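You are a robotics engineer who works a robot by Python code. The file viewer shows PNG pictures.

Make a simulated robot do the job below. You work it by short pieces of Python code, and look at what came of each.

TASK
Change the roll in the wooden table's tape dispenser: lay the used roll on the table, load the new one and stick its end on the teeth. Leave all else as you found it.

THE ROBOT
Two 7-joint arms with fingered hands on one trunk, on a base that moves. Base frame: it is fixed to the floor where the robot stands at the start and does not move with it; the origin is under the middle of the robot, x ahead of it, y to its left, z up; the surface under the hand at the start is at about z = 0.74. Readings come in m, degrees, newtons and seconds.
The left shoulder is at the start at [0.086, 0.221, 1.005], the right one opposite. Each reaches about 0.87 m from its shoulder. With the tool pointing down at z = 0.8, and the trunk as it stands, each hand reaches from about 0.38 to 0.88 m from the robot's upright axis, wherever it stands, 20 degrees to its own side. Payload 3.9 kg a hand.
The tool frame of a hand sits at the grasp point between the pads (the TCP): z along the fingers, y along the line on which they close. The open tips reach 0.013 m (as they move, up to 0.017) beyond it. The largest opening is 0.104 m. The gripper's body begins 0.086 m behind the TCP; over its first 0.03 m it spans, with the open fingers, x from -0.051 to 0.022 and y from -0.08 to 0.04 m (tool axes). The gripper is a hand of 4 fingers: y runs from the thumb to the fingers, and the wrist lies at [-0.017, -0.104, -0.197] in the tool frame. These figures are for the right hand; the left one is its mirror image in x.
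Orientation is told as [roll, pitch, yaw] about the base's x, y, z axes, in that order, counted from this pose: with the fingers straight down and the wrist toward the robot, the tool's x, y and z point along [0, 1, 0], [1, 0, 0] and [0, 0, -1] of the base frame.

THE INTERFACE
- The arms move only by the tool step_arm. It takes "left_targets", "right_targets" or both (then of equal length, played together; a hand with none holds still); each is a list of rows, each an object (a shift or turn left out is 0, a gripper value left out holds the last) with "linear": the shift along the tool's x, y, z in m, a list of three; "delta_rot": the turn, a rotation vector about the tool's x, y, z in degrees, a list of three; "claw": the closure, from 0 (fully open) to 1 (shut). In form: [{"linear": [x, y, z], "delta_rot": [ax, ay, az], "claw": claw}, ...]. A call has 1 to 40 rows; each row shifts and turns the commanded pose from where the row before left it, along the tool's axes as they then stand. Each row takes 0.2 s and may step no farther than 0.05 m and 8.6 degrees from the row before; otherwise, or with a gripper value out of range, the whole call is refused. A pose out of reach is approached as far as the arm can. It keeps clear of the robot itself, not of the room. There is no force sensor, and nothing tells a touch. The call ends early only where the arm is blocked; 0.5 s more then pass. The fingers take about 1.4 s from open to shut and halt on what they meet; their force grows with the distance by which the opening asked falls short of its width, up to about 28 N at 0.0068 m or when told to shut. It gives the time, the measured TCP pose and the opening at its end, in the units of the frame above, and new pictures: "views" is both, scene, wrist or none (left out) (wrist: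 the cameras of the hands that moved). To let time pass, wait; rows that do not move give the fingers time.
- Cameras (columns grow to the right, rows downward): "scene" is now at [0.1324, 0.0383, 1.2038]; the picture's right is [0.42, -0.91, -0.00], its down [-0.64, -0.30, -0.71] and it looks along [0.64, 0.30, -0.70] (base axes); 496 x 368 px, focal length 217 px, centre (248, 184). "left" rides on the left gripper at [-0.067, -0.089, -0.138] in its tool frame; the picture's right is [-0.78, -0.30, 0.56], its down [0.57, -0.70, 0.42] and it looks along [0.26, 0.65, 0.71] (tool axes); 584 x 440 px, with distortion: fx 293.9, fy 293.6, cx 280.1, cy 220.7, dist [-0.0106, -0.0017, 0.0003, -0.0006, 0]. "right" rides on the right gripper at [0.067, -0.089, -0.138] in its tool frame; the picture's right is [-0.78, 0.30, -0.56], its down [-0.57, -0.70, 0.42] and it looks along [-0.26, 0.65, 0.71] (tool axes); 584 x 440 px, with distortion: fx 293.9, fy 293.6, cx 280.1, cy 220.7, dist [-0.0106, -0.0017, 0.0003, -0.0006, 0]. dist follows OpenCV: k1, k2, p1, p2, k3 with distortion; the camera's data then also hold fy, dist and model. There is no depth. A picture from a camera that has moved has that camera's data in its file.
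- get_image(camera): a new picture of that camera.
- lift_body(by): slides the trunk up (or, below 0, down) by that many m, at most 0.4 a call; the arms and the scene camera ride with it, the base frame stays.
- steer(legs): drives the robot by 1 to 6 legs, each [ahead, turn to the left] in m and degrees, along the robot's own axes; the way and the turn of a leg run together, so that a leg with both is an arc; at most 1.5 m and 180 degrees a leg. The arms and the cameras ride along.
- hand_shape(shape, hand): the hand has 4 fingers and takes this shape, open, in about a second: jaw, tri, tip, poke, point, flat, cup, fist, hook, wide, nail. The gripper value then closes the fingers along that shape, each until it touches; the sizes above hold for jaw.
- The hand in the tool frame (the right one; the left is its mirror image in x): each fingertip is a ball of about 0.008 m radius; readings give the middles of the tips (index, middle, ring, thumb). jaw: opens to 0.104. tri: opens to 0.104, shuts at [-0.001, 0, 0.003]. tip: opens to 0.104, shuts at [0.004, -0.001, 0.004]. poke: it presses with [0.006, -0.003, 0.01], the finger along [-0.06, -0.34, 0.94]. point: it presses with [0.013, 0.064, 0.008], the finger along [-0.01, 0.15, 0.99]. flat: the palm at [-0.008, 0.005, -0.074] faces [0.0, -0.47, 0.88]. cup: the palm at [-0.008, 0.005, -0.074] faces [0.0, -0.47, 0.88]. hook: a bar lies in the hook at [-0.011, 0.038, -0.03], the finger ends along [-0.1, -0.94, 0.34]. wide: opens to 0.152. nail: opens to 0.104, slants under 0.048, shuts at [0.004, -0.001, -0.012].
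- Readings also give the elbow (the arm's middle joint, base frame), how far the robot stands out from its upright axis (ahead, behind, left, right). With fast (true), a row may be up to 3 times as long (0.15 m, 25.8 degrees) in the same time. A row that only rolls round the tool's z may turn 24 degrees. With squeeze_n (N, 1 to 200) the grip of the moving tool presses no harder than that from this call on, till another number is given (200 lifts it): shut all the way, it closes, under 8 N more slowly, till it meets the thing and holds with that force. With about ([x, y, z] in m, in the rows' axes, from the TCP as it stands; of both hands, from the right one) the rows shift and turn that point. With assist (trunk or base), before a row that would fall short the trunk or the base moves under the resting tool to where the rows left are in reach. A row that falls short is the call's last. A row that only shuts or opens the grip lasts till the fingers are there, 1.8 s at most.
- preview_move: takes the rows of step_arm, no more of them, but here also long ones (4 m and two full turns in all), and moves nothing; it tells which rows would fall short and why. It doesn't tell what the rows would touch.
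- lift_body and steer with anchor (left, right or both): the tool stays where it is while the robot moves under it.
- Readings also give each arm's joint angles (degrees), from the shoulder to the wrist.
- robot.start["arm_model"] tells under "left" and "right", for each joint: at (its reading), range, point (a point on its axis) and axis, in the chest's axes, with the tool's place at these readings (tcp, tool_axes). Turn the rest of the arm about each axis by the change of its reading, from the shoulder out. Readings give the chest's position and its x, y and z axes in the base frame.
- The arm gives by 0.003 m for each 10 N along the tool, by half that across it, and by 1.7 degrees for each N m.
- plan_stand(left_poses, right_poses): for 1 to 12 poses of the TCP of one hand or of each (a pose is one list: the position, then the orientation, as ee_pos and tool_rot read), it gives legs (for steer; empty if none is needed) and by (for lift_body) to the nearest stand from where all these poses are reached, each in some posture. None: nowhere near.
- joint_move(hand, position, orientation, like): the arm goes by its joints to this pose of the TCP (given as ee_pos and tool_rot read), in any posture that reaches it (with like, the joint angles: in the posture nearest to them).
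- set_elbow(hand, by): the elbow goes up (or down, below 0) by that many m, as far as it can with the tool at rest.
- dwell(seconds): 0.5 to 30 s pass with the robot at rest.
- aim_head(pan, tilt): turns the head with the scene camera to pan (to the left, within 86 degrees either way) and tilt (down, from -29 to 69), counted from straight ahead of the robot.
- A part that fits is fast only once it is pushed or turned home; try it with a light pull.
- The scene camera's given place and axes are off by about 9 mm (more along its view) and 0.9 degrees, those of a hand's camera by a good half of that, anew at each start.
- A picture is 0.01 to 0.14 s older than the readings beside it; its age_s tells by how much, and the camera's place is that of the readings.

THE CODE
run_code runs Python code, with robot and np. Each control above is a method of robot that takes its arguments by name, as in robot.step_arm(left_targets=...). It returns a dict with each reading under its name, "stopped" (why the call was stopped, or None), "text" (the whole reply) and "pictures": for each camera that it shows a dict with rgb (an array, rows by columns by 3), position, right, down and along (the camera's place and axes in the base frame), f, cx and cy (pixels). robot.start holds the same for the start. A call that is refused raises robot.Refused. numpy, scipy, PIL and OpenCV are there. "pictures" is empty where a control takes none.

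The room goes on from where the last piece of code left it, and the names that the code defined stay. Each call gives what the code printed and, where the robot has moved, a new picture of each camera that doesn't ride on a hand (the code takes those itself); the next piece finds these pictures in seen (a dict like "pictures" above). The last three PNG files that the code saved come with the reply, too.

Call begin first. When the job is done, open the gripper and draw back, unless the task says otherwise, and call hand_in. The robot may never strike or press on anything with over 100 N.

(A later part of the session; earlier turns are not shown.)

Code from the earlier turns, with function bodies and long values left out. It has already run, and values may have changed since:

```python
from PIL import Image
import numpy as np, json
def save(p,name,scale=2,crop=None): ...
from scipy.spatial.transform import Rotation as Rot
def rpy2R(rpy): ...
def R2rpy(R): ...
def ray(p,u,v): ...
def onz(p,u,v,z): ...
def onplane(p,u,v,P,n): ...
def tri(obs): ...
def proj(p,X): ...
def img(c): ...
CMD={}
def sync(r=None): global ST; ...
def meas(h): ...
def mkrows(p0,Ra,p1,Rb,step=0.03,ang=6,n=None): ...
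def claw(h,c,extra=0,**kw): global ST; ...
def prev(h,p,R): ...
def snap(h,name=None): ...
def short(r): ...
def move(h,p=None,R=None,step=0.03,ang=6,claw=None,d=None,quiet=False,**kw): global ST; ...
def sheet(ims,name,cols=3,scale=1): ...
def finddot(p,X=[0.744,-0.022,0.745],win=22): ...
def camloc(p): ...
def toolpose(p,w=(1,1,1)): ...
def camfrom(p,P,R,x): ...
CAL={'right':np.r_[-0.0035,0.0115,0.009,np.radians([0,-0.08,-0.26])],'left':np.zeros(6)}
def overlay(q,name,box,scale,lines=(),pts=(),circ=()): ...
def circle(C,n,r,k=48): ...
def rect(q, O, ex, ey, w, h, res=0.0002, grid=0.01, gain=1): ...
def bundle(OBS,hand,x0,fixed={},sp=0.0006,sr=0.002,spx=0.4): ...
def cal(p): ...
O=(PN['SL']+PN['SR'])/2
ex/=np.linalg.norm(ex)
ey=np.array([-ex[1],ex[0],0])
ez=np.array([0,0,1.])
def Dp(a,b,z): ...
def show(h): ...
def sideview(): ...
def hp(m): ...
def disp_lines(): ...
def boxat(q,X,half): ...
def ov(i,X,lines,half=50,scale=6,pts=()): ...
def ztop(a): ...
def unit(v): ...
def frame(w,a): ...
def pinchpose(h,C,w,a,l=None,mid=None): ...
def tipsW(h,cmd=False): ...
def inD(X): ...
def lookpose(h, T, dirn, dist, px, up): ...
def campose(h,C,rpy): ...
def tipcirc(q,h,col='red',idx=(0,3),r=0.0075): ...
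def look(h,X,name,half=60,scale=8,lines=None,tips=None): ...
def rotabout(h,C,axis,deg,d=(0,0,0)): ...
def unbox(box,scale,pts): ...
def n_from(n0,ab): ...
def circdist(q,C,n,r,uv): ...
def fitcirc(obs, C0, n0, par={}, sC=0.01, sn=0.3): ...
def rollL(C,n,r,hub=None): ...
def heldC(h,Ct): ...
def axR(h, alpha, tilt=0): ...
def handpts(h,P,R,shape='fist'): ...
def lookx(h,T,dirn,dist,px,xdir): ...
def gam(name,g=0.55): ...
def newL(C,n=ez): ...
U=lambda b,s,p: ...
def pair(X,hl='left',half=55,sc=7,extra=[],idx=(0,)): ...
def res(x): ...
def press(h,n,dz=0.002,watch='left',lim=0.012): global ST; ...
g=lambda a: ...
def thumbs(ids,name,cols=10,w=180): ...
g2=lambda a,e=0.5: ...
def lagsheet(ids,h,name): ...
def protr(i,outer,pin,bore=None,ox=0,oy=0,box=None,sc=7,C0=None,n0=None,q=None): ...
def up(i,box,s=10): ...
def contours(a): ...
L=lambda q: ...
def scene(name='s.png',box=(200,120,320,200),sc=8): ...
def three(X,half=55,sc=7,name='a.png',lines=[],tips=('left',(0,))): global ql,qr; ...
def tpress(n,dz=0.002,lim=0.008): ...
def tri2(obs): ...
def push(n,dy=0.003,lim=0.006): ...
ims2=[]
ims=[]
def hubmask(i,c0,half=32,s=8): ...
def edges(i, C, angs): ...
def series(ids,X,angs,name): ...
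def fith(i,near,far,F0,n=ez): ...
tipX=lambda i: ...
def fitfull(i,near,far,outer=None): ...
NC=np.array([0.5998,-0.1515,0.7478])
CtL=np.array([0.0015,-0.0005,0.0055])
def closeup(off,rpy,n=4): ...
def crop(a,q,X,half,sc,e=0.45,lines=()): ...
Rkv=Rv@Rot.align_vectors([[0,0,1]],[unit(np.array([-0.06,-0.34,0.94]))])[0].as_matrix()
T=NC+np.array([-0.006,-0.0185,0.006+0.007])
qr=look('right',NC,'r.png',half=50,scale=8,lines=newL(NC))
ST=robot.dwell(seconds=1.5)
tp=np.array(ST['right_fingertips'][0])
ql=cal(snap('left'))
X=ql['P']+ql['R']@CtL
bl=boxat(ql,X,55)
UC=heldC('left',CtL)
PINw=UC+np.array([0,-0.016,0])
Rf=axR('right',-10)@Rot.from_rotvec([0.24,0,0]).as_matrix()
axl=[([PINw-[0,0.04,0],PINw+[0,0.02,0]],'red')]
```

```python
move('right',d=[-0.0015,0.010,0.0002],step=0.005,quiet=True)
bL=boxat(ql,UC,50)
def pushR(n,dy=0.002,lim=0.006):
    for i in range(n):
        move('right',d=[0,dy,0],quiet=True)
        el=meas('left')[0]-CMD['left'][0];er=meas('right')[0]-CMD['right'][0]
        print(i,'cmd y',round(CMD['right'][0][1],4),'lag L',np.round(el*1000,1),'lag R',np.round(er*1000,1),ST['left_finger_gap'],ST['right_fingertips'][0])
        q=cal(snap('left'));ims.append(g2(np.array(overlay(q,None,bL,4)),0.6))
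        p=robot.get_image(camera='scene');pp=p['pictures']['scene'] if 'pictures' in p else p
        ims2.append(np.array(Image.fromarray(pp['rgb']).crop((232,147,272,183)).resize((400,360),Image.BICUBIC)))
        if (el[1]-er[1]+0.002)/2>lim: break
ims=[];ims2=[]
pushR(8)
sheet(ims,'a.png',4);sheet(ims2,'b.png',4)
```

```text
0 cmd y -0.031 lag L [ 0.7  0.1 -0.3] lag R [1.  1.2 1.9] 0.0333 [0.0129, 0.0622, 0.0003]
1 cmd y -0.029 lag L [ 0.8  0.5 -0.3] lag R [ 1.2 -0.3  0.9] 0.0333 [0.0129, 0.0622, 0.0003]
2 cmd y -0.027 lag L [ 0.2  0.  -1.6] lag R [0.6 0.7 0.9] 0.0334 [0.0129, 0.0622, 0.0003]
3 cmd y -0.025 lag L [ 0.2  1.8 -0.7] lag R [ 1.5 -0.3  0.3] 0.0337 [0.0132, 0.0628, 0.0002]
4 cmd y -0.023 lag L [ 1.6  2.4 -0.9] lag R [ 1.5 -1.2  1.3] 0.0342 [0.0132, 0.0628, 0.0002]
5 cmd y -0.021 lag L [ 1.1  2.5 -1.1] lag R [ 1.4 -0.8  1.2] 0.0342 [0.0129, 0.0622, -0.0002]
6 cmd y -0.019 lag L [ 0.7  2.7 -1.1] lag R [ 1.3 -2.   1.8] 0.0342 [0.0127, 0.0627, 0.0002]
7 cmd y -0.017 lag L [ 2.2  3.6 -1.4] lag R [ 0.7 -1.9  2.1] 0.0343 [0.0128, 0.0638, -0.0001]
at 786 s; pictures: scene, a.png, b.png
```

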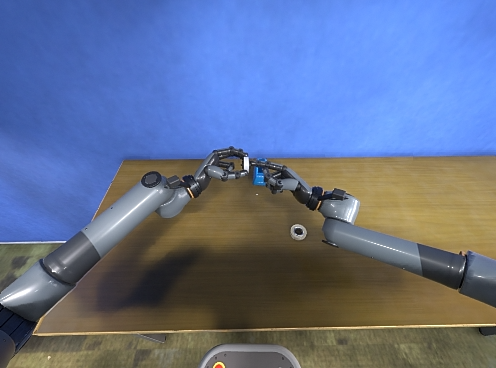

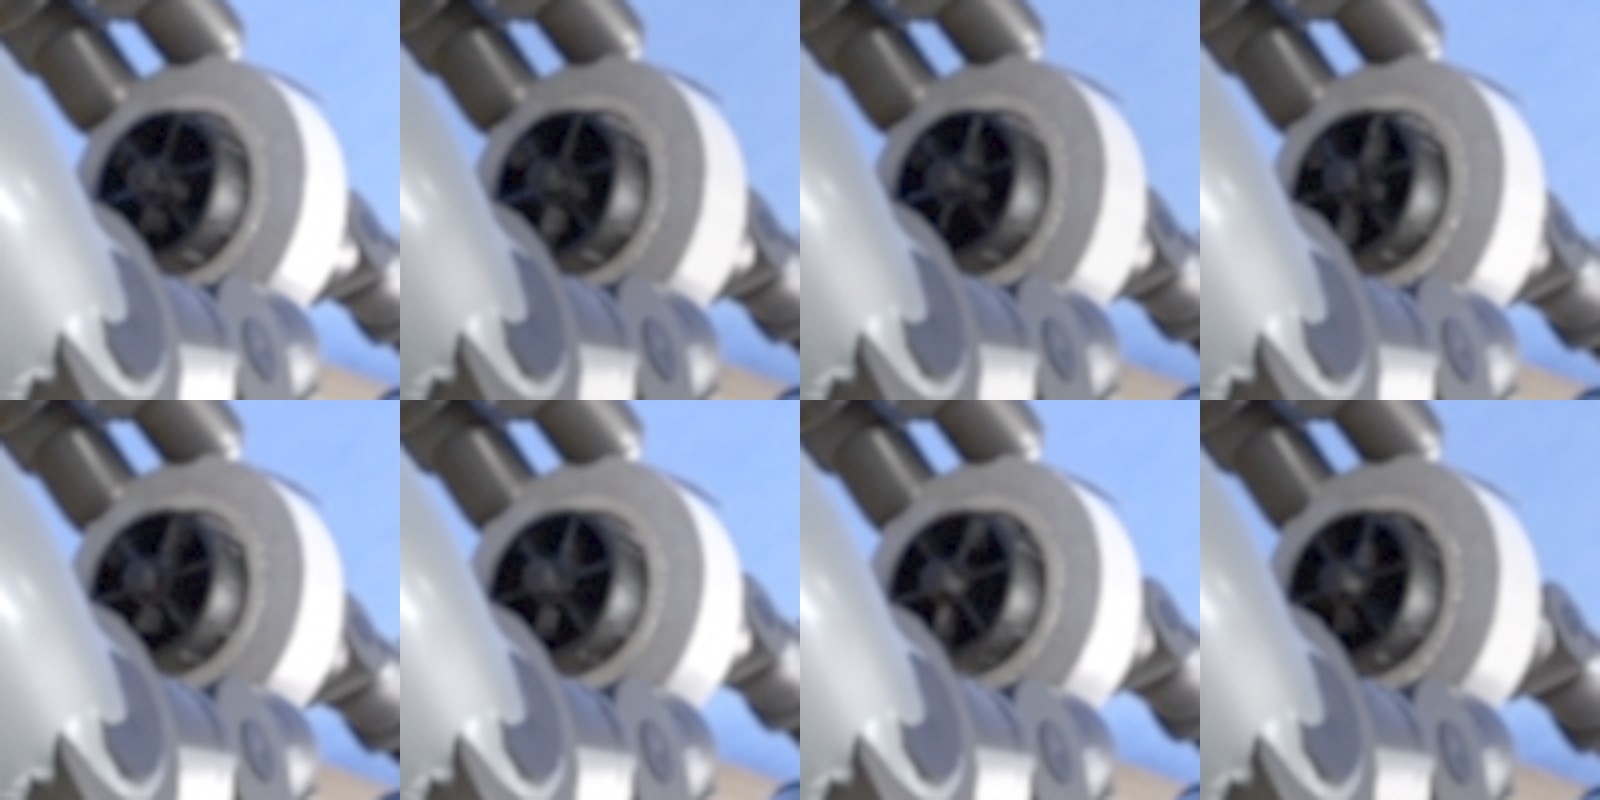

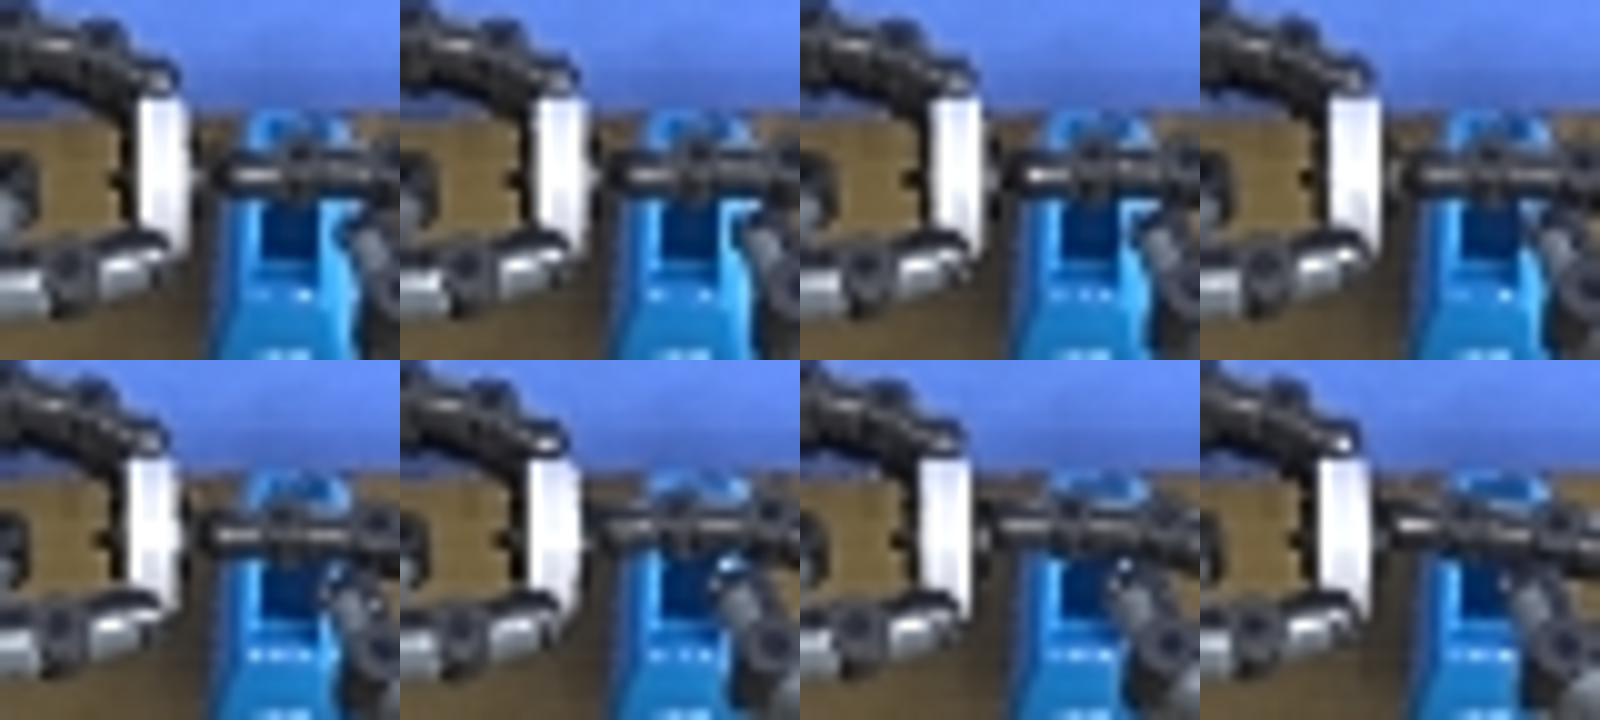

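```python
ims=[];ims2=[]
pushR(6,lim=0.0068)
sheet(ims,'a.png',4);sheet(ims2,'b.png',4)
three(PINw+[0,0.005,0],half=60,sc=7,tips=('right',(0,)),name='c.png')
```

```text
0 cmd y -0.015 lag L [ 2.1  4.  -1.6] lag R [ 2.  -2.5  2. ] 0.0343 [0.013, 0.0643, -0.0012]
1 cmd y -0.013 lag L [ 2.6  3.8 -2. ] lag R [ 3.  -3.7  1.5] 0.0343 [0.0129, 0.0637, -0.0003]
2 cmd y -0.011 lag L [ 0.7  6.3 -2.9] lag R [ 2.1 -6.4  1.2] 0.0343 [0.0129, 0.0637, -0.0003]
at 788 s; pictures: scene, a.png, b.png, c.png
```

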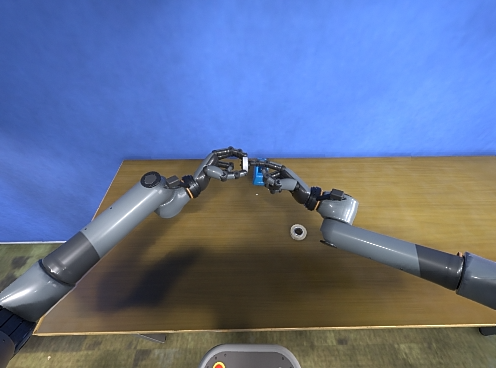

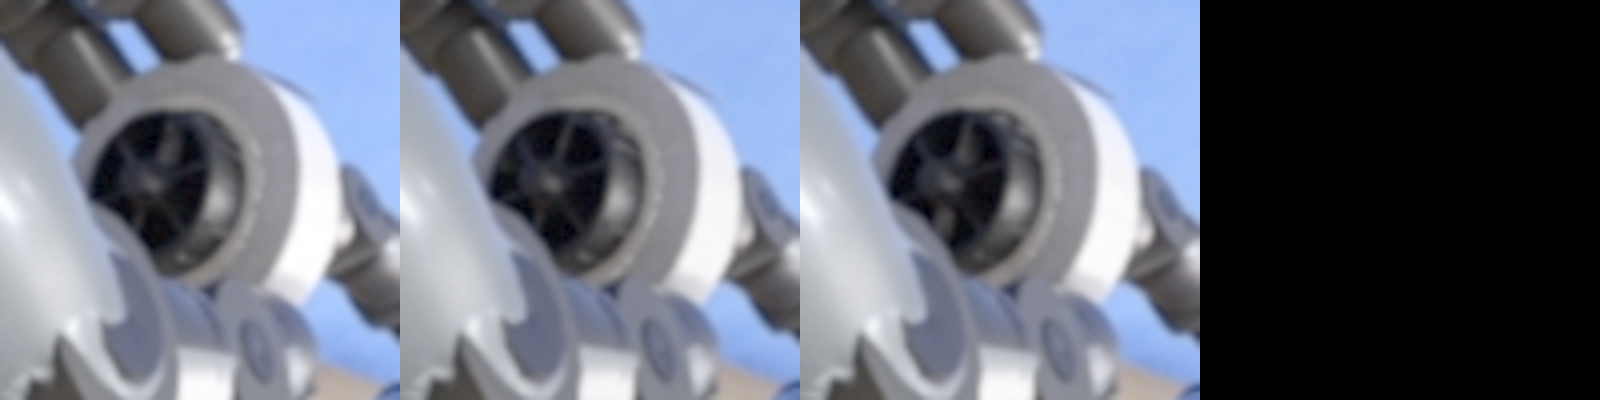

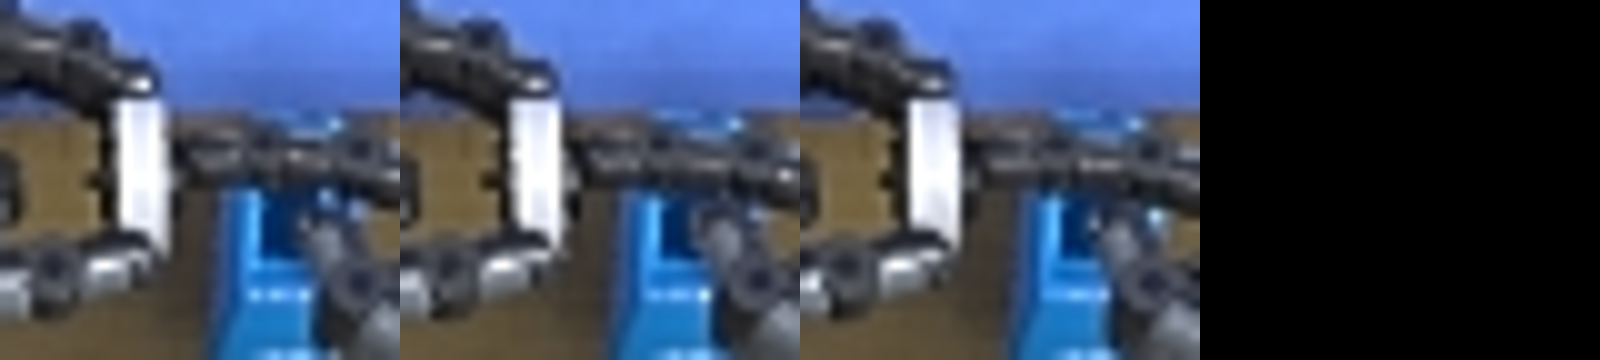

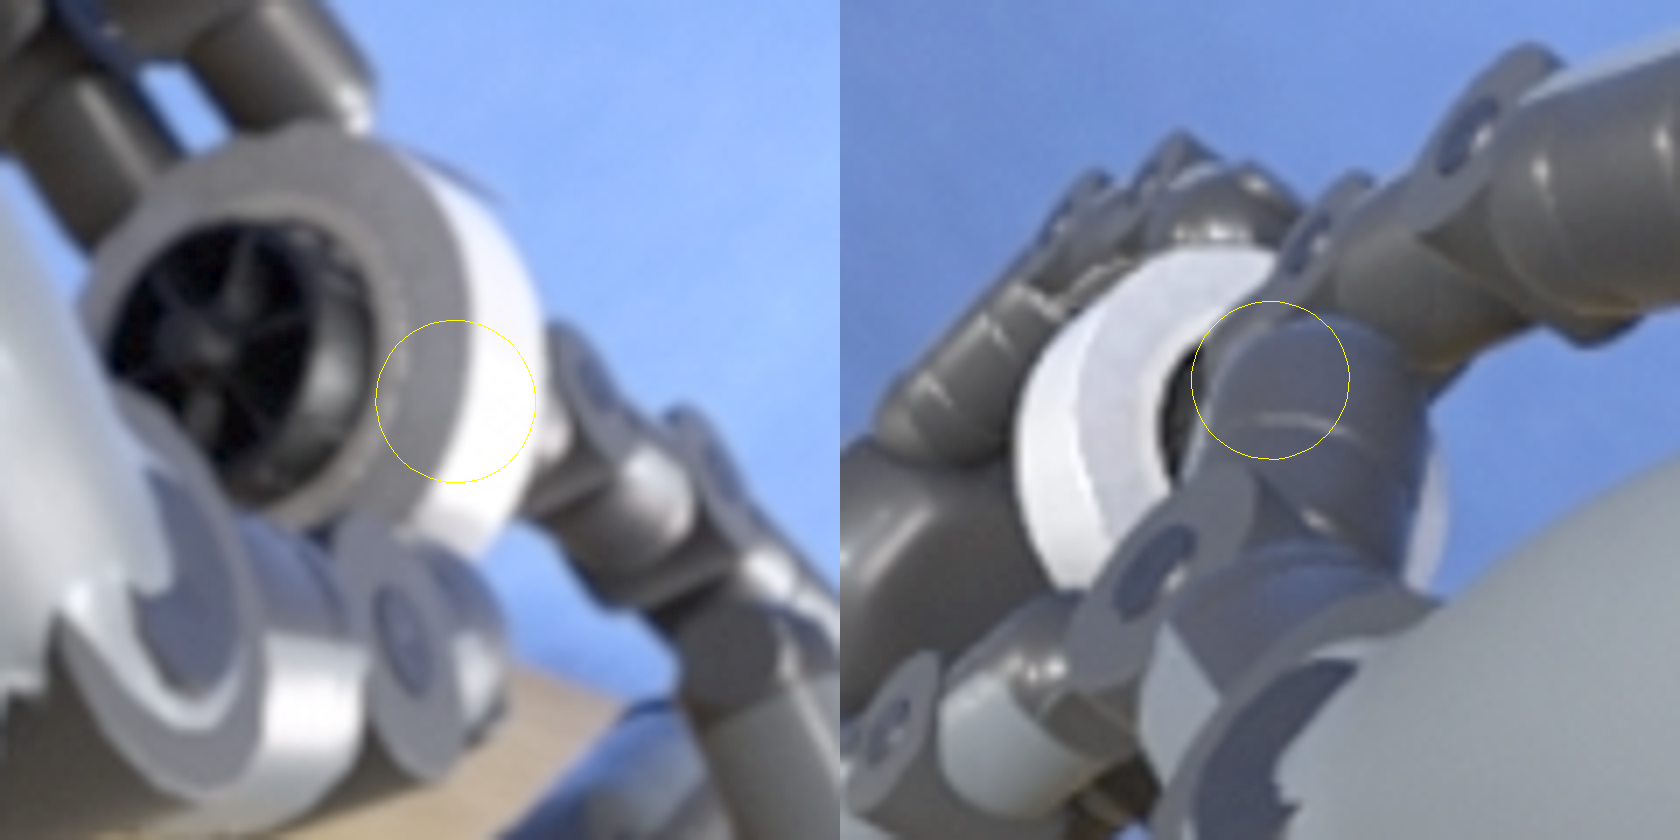

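```python
ims=[];ims2=[]
def rec(tag=''):
    el=meas('left')[0]-CMD['left'][0];er=meas('right')[0]-CMD['right'][0]
    print(tag,'lag L',np.round(el*1000,1),'lag R',np.round(er*1000,1),ST['left_finger_gap'],ST['right_fingertips'][0])
    q=cal(snap('left'));ims.append(g2(np.array(overlay(q,None,bL,4)),0.6))
    p=robot.get_image(camera='scene');pp=p['pictures']['scene'] if 'pictures' in p else p
    ims2.append(np.array(Image.fromarray(pp['rgb']).crop((232,147,272,183)).resize((400,360),Image.BICUBIC)))
ST=robot.dwell(seconds=5);rec('dwell')
P0,R0=CMD['left'][0].copy(),CMD['left'][1].copy()
def twist(a):
    R=R0@Rot.from_euler('z',a,degrees=True).as_matrix();move('left',P0+(R0-R)@CtL,R,ang=3,quiet=True);rec(f'tw {a}')
for a in(8,16,0): twist(a)
sheet(ims,'a.png',4);sheet(ims2,'b.png',4)
```

```text
dwell lag L [ 0.4  6.2 -3.1] lag R [ 2.3 -6.4  1.2] 0.0347 [0.0129, 0.0637, -0.0003]
tw 8 lag L [ 2.3  2.  -0.7] lag R [ 1.5 -2.5  0. ] 0.033 [0.0131, 0.0608, -0.0005]
tw 16 lag L [-0.6  0.2 -0.9] lag R [-0.2 -0.4  1.3] 0.0133 [0.013, 0.062, -0.0002]
tw 0 lag L [ 0.4 -1.4 -1.8] lag R [0.8 0.4 0.1] 0.0014 [0.0126, 0.0634, 0.0003]
at 797 s; pictures: scene, a.png, b.png
```

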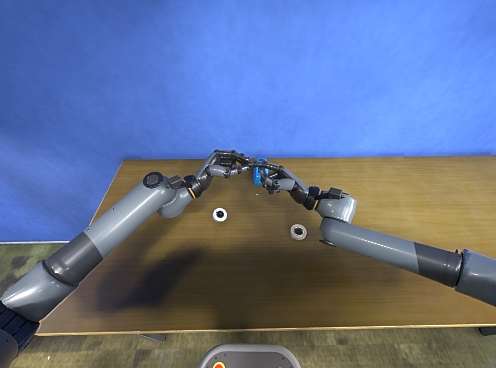

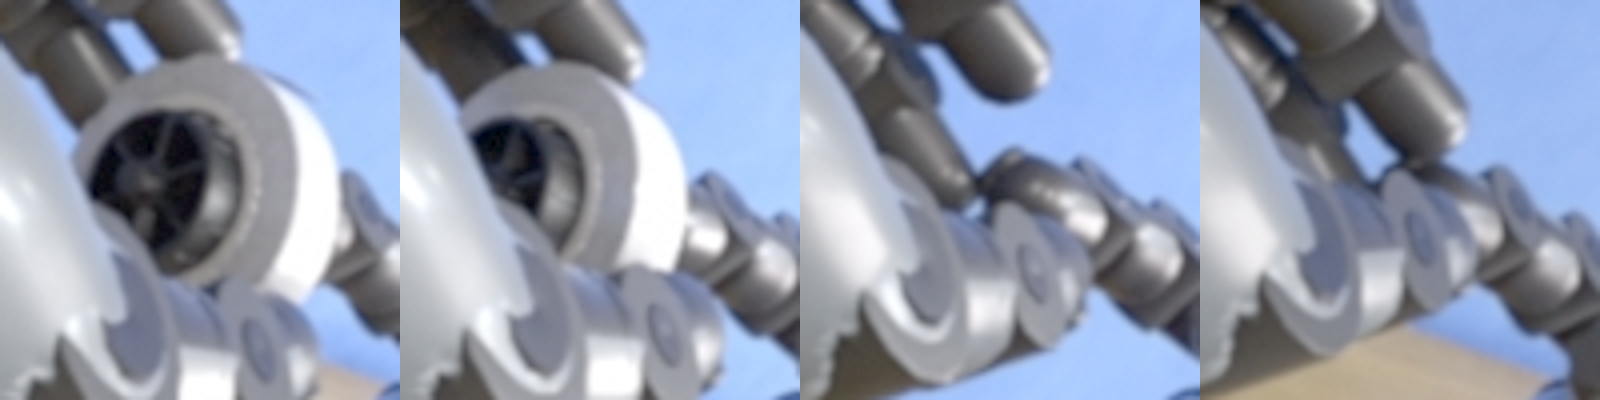

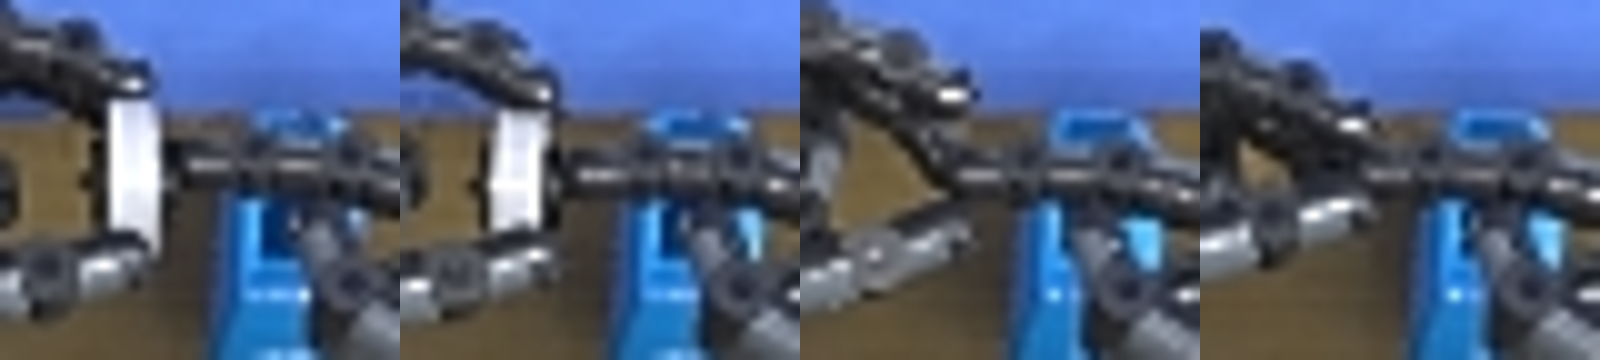

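```python
claw('left',0.42,extra=2,squeeze_n=8)
move('right',d=[0,-0.08,0],step=0.015,quiet=True)
pp=scene(box=(195,190,245,240),sc=14)
UW=onz(pp,220.5,215,0.755)+np.array([0.027,0.011,0]);print(UW)
ST=robot.hand_shape(shape='tri',hand='right');claw('right',0.6,squeeze_n=8)
r=prev('left',[0.68,0.12,0.90],[-55,-15,-20])
r=prev('right',[0.72,-0.08,0.86],[55,-15,20])
```

```text
left gap 0.0591 tips [[-0.0107, 0.0378, 0.0038], [0.0111, 0.0383, 0.0038], [0.0305, -0.0064, -0.0544], [0.0002, -0.0395, 0.003]] None
[0.6582 0.0967 0.755 ]
right gap 0.0408 tips [[0.0089, 0.0281, 0.0042], [-0.0114, 0.0279, 0.0041], [-0.0303, -0.0066, -0.0537], [0.0001, -0.0303, 0.0021]] None
every row is in reach
left fingertips at the last pose, as now bent (base frame): [[0.713, 0.119, 0.921], [0.714, 0.102, 0.909], [0.695, 0.12, 0.839], [0.643, 0.125, 0.888]]
every row is in reach
right fingertips at the last pose, as now bent (base frame): [[0.748, -0.068, 0.863], [0.748, -0.085, 0.873], [0.693, -0.081, 0.916], [0.695, -0.086, 0.848]]
at 804 s; pictures: scene, s.png
```

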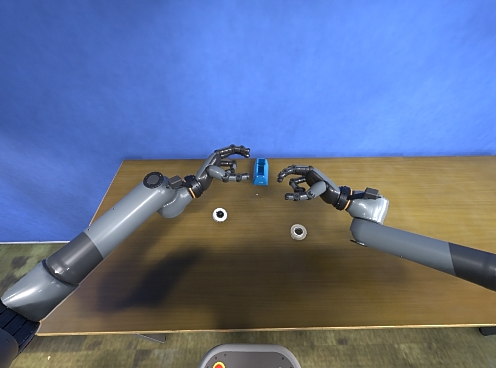

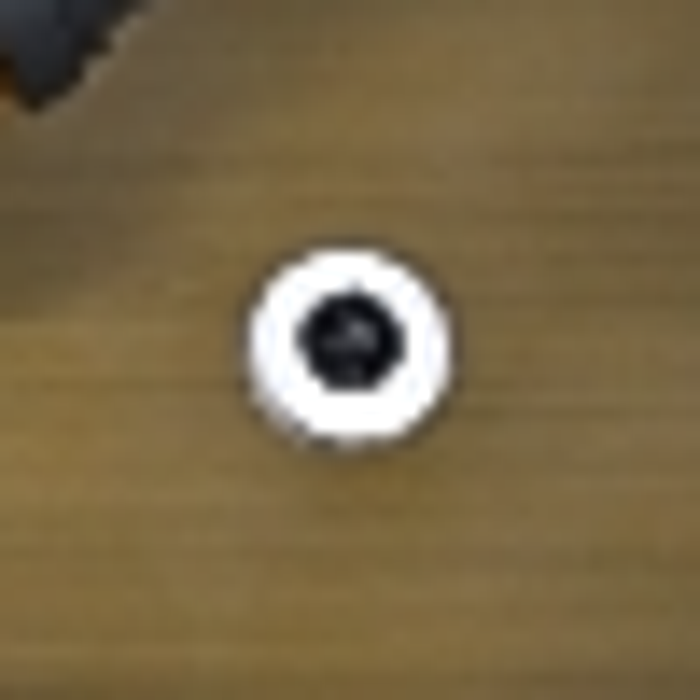

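```python
import inspect, time
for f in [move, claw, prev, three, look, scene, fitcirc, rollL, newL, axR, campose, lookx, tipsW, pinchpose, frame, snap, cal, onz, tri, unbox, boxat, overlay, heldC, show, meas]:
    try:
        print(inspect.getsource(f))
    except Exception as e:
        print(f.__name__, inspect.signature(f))
```

```text
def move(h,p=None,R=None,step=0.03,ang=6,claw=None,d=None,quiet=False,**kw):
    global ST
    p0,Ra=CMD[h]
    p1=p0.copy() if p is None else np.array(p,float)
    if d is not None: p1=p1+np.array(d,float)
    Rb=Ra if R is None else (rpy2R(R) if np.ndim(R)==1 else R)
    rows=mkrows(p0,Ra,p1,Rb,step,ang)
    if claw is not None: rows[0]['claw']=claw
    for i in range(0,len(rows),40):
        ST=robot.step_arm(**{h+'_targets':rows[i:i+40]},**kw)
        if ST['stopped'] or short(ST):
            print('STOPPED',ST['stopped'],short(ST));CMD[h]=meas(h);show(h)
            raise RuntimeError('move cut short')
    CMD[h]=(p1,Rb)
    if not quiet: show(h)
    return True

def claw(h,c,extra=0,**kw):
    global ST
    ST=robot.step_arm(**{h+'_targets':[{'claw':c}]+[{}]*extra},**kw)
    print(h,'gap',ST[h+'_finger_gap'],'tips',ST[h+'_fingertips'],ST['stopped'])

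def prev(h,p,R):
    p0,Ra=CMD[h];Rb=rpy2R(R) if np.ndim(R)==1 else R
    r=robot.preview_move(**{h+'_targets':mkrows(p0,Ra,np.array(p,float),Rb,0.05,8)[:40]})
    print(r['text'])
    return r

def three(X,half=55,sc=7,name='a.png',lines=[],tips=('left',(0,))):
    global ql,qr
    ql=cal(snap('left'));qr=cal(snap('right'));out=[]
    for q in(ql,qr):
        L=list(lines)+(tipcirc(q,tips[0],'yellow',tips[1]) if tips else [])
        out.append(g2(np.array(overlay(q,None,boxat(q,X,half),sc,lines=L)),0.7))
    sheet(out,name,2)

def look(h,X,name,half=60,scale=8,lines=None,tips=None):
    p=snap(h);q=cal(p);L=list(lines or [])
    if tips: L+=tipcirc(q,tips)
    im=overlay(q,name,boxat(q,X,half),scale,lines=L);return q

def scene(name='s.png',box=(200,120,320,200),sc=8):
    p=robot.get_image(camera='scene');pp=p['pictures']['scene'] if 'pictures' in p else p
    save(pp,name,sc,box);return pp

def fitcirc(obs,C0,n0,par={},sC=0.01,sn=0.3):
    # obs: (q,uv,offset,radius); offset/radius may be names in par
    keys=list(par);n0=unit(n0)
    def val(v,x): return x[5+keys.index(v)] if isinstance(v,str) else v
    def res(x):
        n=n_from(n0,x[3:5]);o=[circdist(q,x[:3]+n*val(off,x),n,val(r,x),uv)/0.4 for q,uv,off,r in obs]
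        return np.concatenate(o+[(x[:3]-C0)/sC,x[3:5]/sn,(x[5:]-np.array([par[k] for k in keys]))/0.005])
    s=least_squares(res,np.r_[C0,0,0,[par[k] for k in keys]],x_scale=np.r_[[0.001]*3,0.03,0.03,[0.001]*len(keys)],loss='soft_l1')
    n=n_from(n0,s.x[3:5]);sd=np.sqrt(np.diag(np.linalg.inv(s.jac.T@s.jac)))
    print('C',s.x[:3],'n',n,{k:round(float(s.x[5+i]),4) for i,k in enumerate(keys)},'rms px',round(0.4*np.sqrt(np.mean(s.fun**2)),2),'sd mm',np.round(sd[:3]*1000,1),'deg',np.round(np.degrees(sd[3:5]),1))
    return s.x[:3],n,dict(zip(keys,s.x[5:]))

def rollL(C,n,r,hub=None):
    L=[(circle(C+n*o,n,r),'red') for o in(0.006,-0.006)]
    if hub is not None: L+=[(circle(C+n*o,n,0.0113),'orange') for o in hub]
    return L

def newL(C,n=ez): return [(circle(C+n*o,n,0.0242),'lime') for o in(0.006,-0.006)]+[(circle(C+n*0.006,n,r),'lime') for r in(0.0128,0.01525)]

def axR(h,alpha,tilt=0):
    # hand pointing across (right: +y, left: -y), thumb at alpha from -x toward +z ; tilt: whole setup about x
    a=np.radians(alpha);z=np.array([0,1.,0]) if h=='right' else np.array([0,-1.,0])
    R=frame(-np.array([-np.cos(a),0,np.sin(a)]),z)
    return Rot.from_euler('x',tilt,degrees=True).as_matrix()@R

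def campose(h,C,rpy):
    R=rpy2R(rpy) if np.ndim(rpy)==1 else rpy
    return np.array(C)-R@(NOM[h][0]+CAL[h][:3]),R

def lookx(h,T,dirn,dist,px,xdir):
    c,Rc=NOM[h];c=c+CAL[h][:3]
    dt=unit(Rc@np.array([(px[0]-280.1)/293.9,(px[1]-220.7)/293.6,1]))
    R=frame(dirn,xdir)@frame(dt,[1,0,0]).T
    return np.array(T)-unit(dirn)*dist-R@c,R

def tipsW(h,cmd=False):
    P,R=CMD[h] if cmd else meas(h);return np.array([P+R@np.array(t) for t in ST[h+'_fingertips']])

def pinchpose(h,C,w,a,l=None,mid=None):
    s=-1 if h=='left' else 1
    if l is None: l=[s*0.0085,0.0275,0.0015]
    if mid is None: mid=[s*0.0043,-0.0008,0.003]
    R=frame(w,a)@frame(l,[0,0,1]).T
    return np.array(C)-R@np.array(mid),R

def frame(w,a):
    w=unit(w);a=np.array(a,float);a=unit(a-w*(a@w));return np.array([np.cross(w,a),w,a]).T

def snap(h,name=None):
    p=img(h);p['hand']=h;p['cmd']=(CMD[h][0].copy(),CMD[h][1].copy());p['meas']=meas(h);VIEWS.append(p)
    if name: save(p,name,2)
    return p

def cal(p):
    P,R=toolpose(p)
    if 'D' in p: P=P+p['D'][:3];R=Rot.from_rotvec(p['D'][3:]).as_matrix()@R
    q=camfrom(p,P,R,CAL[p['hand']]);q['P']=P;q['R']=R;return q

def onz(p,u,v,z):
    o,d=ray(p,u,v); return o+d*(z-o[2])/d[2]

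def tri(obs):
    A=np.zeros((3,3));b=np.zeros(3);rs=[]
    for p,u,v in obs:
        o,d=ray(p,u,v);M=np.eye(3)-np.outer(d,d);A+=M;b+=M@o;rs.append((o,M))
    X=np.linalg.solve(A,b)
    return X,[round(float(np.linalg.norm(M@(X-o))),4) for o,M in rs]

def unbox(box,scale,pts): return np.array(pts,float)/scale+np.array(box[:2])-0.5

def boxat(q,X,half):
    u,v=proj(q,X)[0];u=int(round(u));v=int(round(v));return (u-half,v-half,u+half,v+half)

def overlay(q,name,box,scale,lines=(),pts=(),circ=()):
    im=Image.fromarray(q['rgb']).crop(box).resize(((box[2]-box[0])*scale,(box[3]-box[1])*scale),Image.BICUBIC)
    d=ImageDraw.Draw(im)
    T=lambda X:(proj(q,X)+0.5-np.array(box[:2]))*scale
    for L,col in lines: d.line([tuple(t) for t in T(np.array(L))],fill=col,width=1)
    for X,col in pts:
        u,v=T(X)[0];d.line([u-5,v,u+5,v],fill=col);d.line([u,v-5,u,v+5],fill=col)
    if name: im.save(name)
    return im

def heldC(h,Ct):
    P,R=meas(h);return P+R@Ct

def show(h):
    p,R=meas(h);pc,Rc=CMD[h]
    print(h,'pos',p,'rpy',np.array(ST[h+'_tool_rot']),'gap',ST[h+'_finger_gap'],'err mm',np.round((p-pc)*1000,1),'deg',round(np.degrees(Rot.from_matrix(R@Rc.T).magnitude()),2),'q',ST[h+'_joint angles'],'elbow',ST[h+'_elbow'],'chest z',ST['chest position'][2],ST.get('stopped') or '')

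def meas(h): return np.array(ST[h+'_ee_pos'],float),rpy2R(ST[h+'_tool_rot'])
at 804 s; pictures: none, as the robot has not moved
```

```python
show('left');show('right')
move('right',[0.70,-0.07,0.88],[60,-15,20])
move('left',[0.69,0.16,0.92],[-55,-15,-20])
three(UW,60,7,'a.png',tips=None)
scene('s.png',(120,80,400,300),4)
```

```text
left pos [0.7005 0.0136 0.9407] rpy [-90.1 -10.    0.2] gap 0.0591 err mm [ 0.3 -1.9 -0.9] deg 90.52 q [17.1, 43.3, -29.0, 106.6, 133.5, -15.4, -3.2] elbow [0.307, 0.4032, 0.9445] chest z 1.1466 
right pos [ 0.641  -0.0903  0.9178] rpy [87.7 -9.5 14.4] gap 0.0408 err mm [-0.2  0.7  0.5] deg 90.24 q [30.2, 67.5, -67.5, 101.8, 25.6, 40.3, 111.5] elbow [0.3205, -0.4684, 1.0448] chest z 1.1466 
right pos [ 0.7001 -0.0698  0.8816] rpy [-27.  -19.8  11. ] gap 0.0407 err mm [0.1 0.2 1.6] deg 90.12 q [64.5, 46.0, -89.4, 116.9, 5.0, -91.1, 81.6] elbow [0.4603, -0.3637, 1.0821] chest z 1.1467 
STOPPED stopped in row 8 (left hand): the arm was blocked; the commanded pose is now the measured one []
left pos [0.6932 0.1026 0.9351] rpy [-124.4  -16.    -7.9] gap 0.0591 err mm [0. 0. 0.] deg 0.0 q [16.2, 13.4, 2.1, 69.3, 143.5, -72.9, -11.1] elbow [0.3131, 0.2836, 0.8855] chest z 1.1464 stopped in row 8 (left hand): the arm was blocked; the commanded pose is now the measured one
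Traceback (most recent call last):
  File "code174", line 3, in <module>
    move('left',[0.69,0.16,0.92],[-55,-15,-20])
    ~~~~^^^^^^^^^^^^^^^^^^^^^^^^^^^^^^^^^^^^^^^
  File "code8", line 15, in move
    raise RuntimeError('move cut short')
RuntimeError: move cut short
at 810 s; pictures: scene
```

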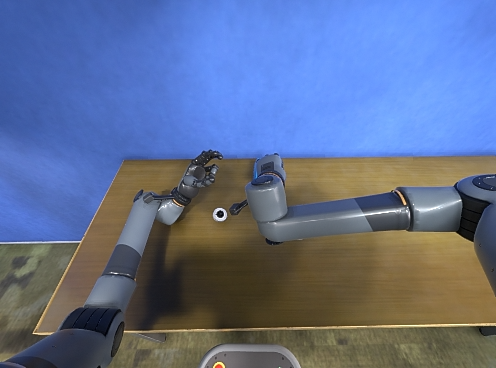

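```python
_RZERO=np.array([[0,1,0],[1,0,0],[0,0,-1.]]);_RZERO.setflags(write=False)
R0=_RZERO.copy()
def rpy2R(rpy,_Z=_RZERO): return Rot.from_euler('xyz',rpy,degrees=True).as_matrix()@_Z
def R2rpy(R,_Z=_RZERO): return Rot.from_matrix(R@_Z.T).as_euler('xyz',degrees=True)
CMD['left']=meas('left')
show('left');show('right')
P_,R_=meas('left');print('wrist',P_+R_@np.array([0.017,-0.104,-0.197]))
print('ex,ey,ez',ex,ey,ez,'O',O, 'CAL',CAL)
move('left',d=[0,0,0.04])
prev('left',[0.69,0.16,0.92],[-55,-15,-20])
prev('right',[0.70,-0.07,0.88],[60,-15,20])
```

```text
left pos [0.6932 0.1026 0.9351] rpy [-124.4  -16.    -7.9] gap 0.0591 err mm [0. 0. 0.] deg 0.0 q [16.2, 13.4, 2.1, 69.3, 143.5, -72.9, -11.1] elbow [0.3131, 0.2836, 0.8855] chest z 1.1464 stopped in row 8 (left hand): the arm was blocked; the commanded pose is now the measured one
right pos [ 0.6994 -0.0709  0.8824] rpy [-27.  -19.9  11.1] gap 0.0407 err mm [-0.6 -0.9  2.4] deg 0.45 q [64.4, 46.1, -89.4, 116.9, 4.9, -91.0, 81.7] elbow [0.4603, -0.3637, 1.0821] chest z 1.1464 stopped in row 8 (left hand): the arm was blocked; the commanded pose is now the measured one
wrist [0.6494 0.2631 0.786 ]
ex,ey,ez [ 0.9982 -0.0592  0.    ] [0.0592 0.9982 0.    ] [0. 0. 1.] O [ 0.8623 -0.0398  0.79  ] CAL {'right': array([-0.0042,  0.0125,  0.0087, -0.002 , -0.0053, -0.003 ]), 'left': array([ 0.0003, -0.0019, -0.0015,  0.0002,  0.0014, -0.0009])}
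left pos [0.6954 0.1024 0.9709] rpy [-124.2  -15.7   -8. ] gap 0.0591 err mm [ 2.2 -0.2 -4.2] deg 0.36 q [14.2, 12.7, 3.9, 78.6, 140.1, -68.1, -4.7] elbow [0.3059, 0.2829, 0.8827] chest z 1.1468 
every row is in reach
left fingertips at the last pose, as now bent (base frame): [[0.721, 0.139, 0.933], [0.73, 0.149, 0.917], [0.705, 0.219, 0.923], [0.656, 0.169, 0.906]]
every row is in reach
right fingertips at the last pose, as now bent (base frame): [[0.723, -0.053, 0.895], [0.73, -0.061, 0.878], [0.716, -0.13, 0.881], [0.674, -0.077, 0.873]]
at 811 s; pictures: scene
```

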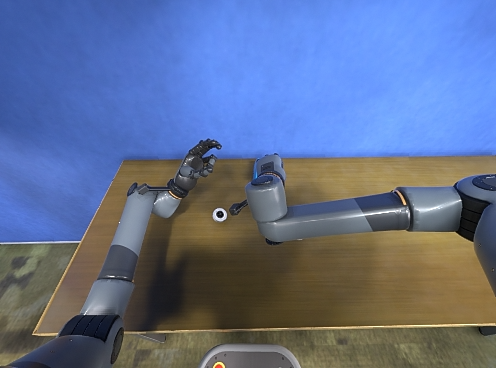

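```python
def wristW(h,P,R): return P+R@np.array([0.017 if h=='left' else -0.017,-0.104,-0.197])
_move0=move
def move(h,p=None,R=None,step=0.03,ang=6,claw=None,d=None,quiet=False,wmin=0.81,**kw):
    p0,Ra=CMD[h];Pm,Rm=meas(h)
    if np.degrees(Rot.from_matrix(Rm@Ra.T).magnitude())>10 or np.linalg.norm(Pm-p0)>0.04: raise RuntimeError('CMD and reading disagree')
    p1=p0.copy() if p is None else np.array(p,float)
    if d is not None: p1=p1+np.array(d,float)
    Rb=Ra if R is None else (rpy2R(R) if np.ndim(R)==1 else R)
    rv=Rot.from_matrix(Ra.T@Rb).as_rotvec()
    wz=[wristW(h,p0+(p1-p0)*t,Ra@Rot.from_rotvec(rv*t).as_matrix())[2] for t in np.linspace(0,1,11)]
    if min(wz)<min(wmin,wz[0]-1e-4): raise RuntimeError('wrist too low %.3f'%min(wz))
    return _move0(h,p1,Rb,step,ang,claw,None,quiet,**kw)
move('left',[0.69,0.17,0.93],[-55,-15,-20])
move('right',[0.70,-0.07,0.88],[55,-15,20])
three(UW,60,7,'a.png',tips=None)
scene('s.png',(120,80,400,300),4)
```

```text
left pos [0.6917 0.1688 0.9282] rpy [-54.9 -14.7 -20. ] gap 0.0591 err mm [ 1.7 -1.2 -1.8] deg 0.32 q [11.9, 46.8, -4.9, 105.6, 103.9, -55.6, 2.6] elbow [0.2872, 0.4283, 0.9576] chest z 1.1463 
right pos [ 0.7015 -0.0701  0.8811] rpy [ 55.  -15.1  20.4] gap 0.0407 err mm [ 1.5 -0.1  1.1] deg 0.41 q [55.1, 68.2, -87.6, 100.4, 31.6, 21.5, 92.5] elbow [0.3863, -0.4529, 1.1077] chest z 1.1495
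at 817 s; pictures: scene, a.png, s.png
```

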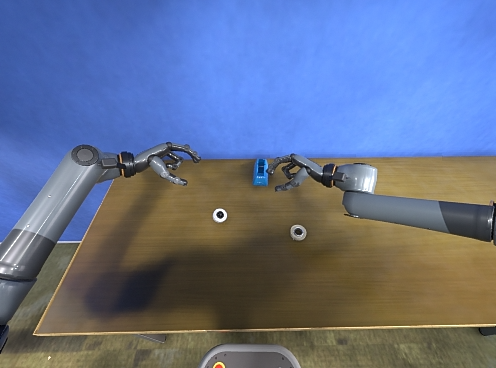

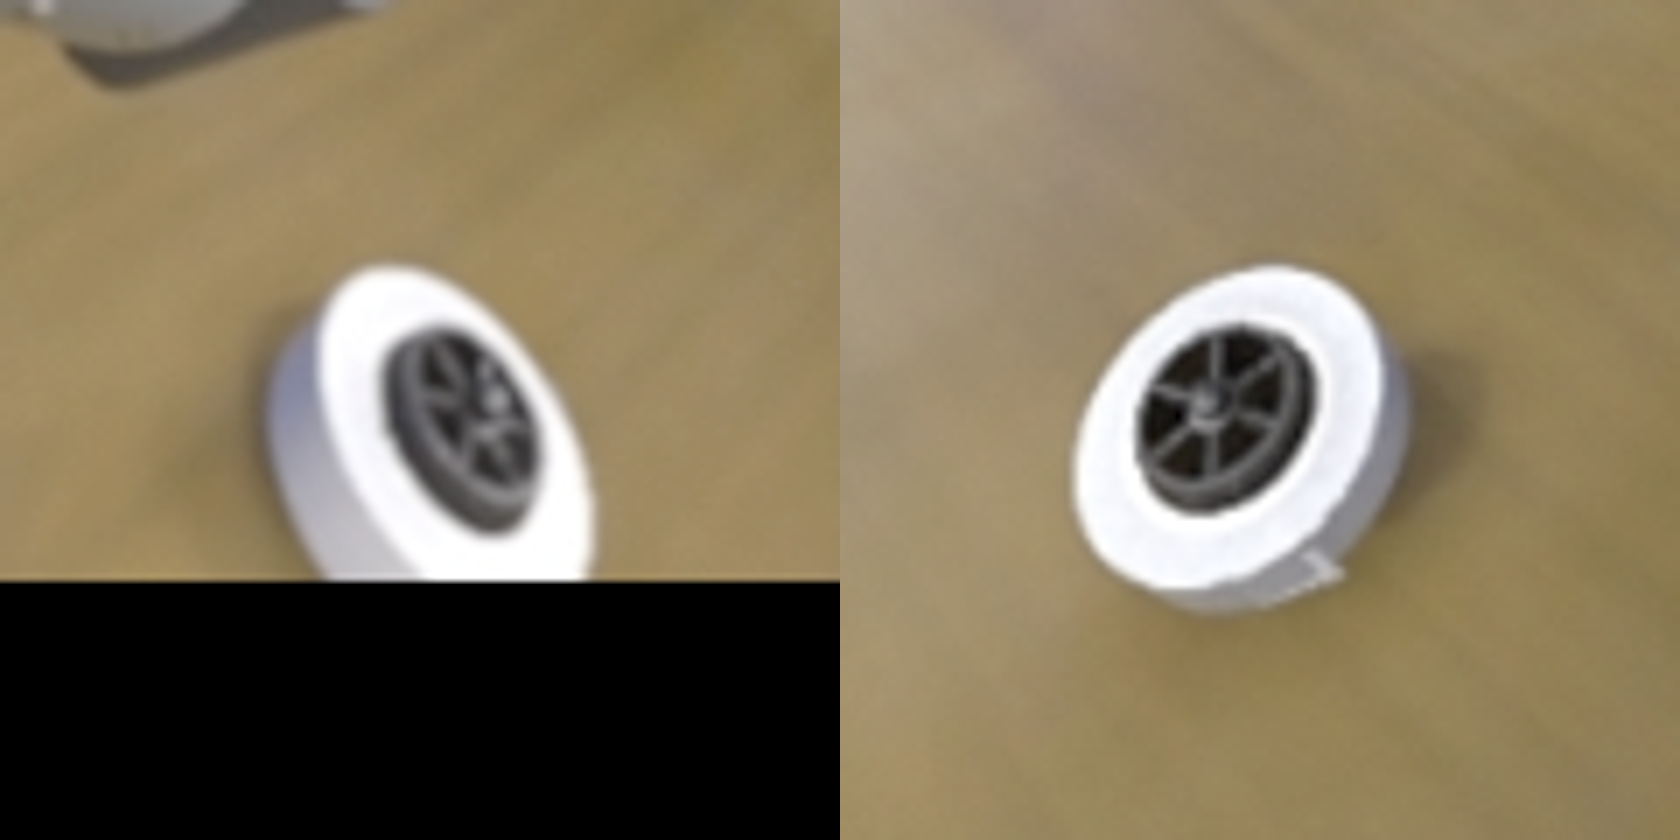

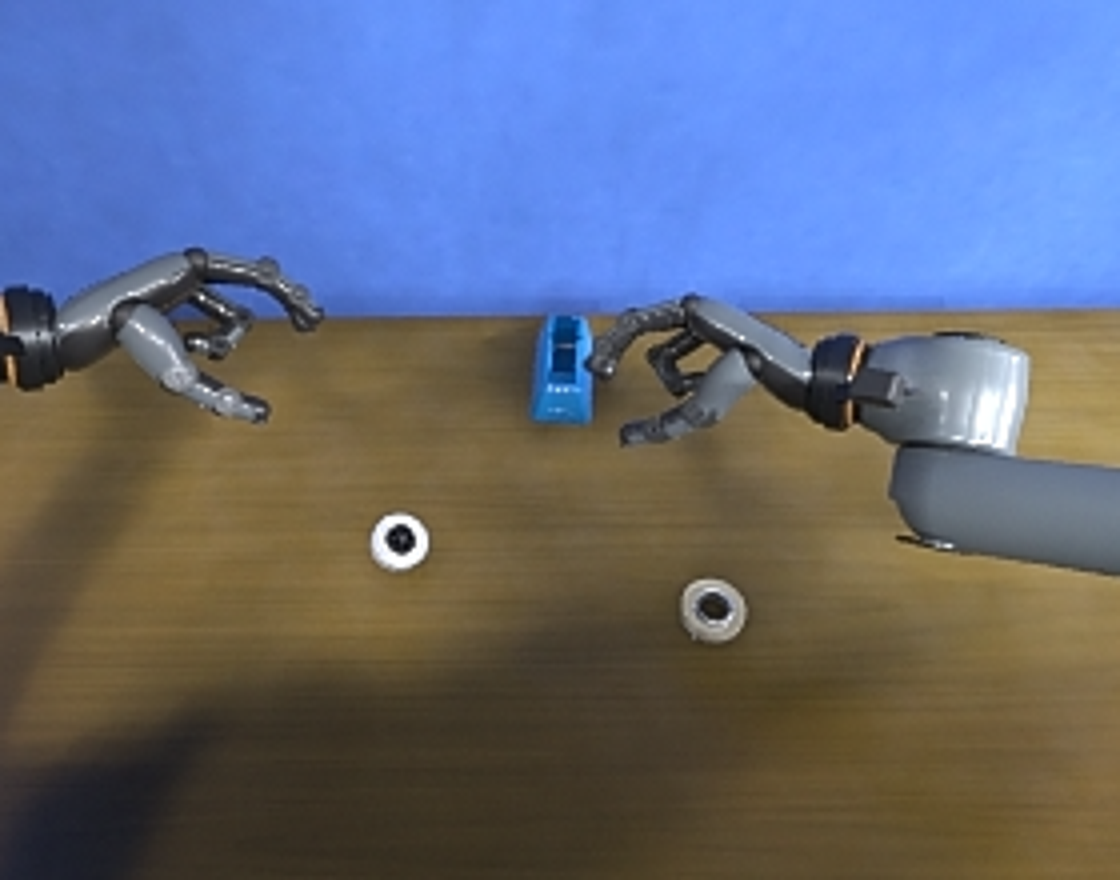

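```python
bl=boxat(ql,UW,60);br=boxat(qr,UW,60)
pr=unbox(br,7,np.array([(1275,265),(1382,365),(1340,500),(1170,588),(1075,470),(1130,345),(1200,287),(1350,300),(1100,550),(1260,565)])-[840,0])
pl=unbox(bl,7,[(390,265),(321,350),(350,480),(592,520),(540,370),(460,290),(340,290)])
UC,UN,_=fitcirc([(qr,pr,0.006,0.0225),(ql,pl,0.006,0.0225)],np.array(UW),[0,0,1.],sC=0.02,sn=0.5)
print('tilt',np.degrees(np.arccos(UN[2])),'az',np.degrees(np.arctan2(UN[1],UN[0])),'pin',UC-UN*0.0155)
three(UC,45,9,'a.png',lines=rollL(UC,UN,0.0225,[0.0113]),tips=None)
```

```text
C [0.6555 0.0984 0.7539] n [-0.1622 -0.2994  0.9402] {} rms px 0.36 sd mm [0.2 0.2 0.2] deg [1.3 1. ]
tilt 19.909656383721586 az -118.4439756738495 pin [0.658  0.103  0.7393]
at 817 s; pictures: a.png
```

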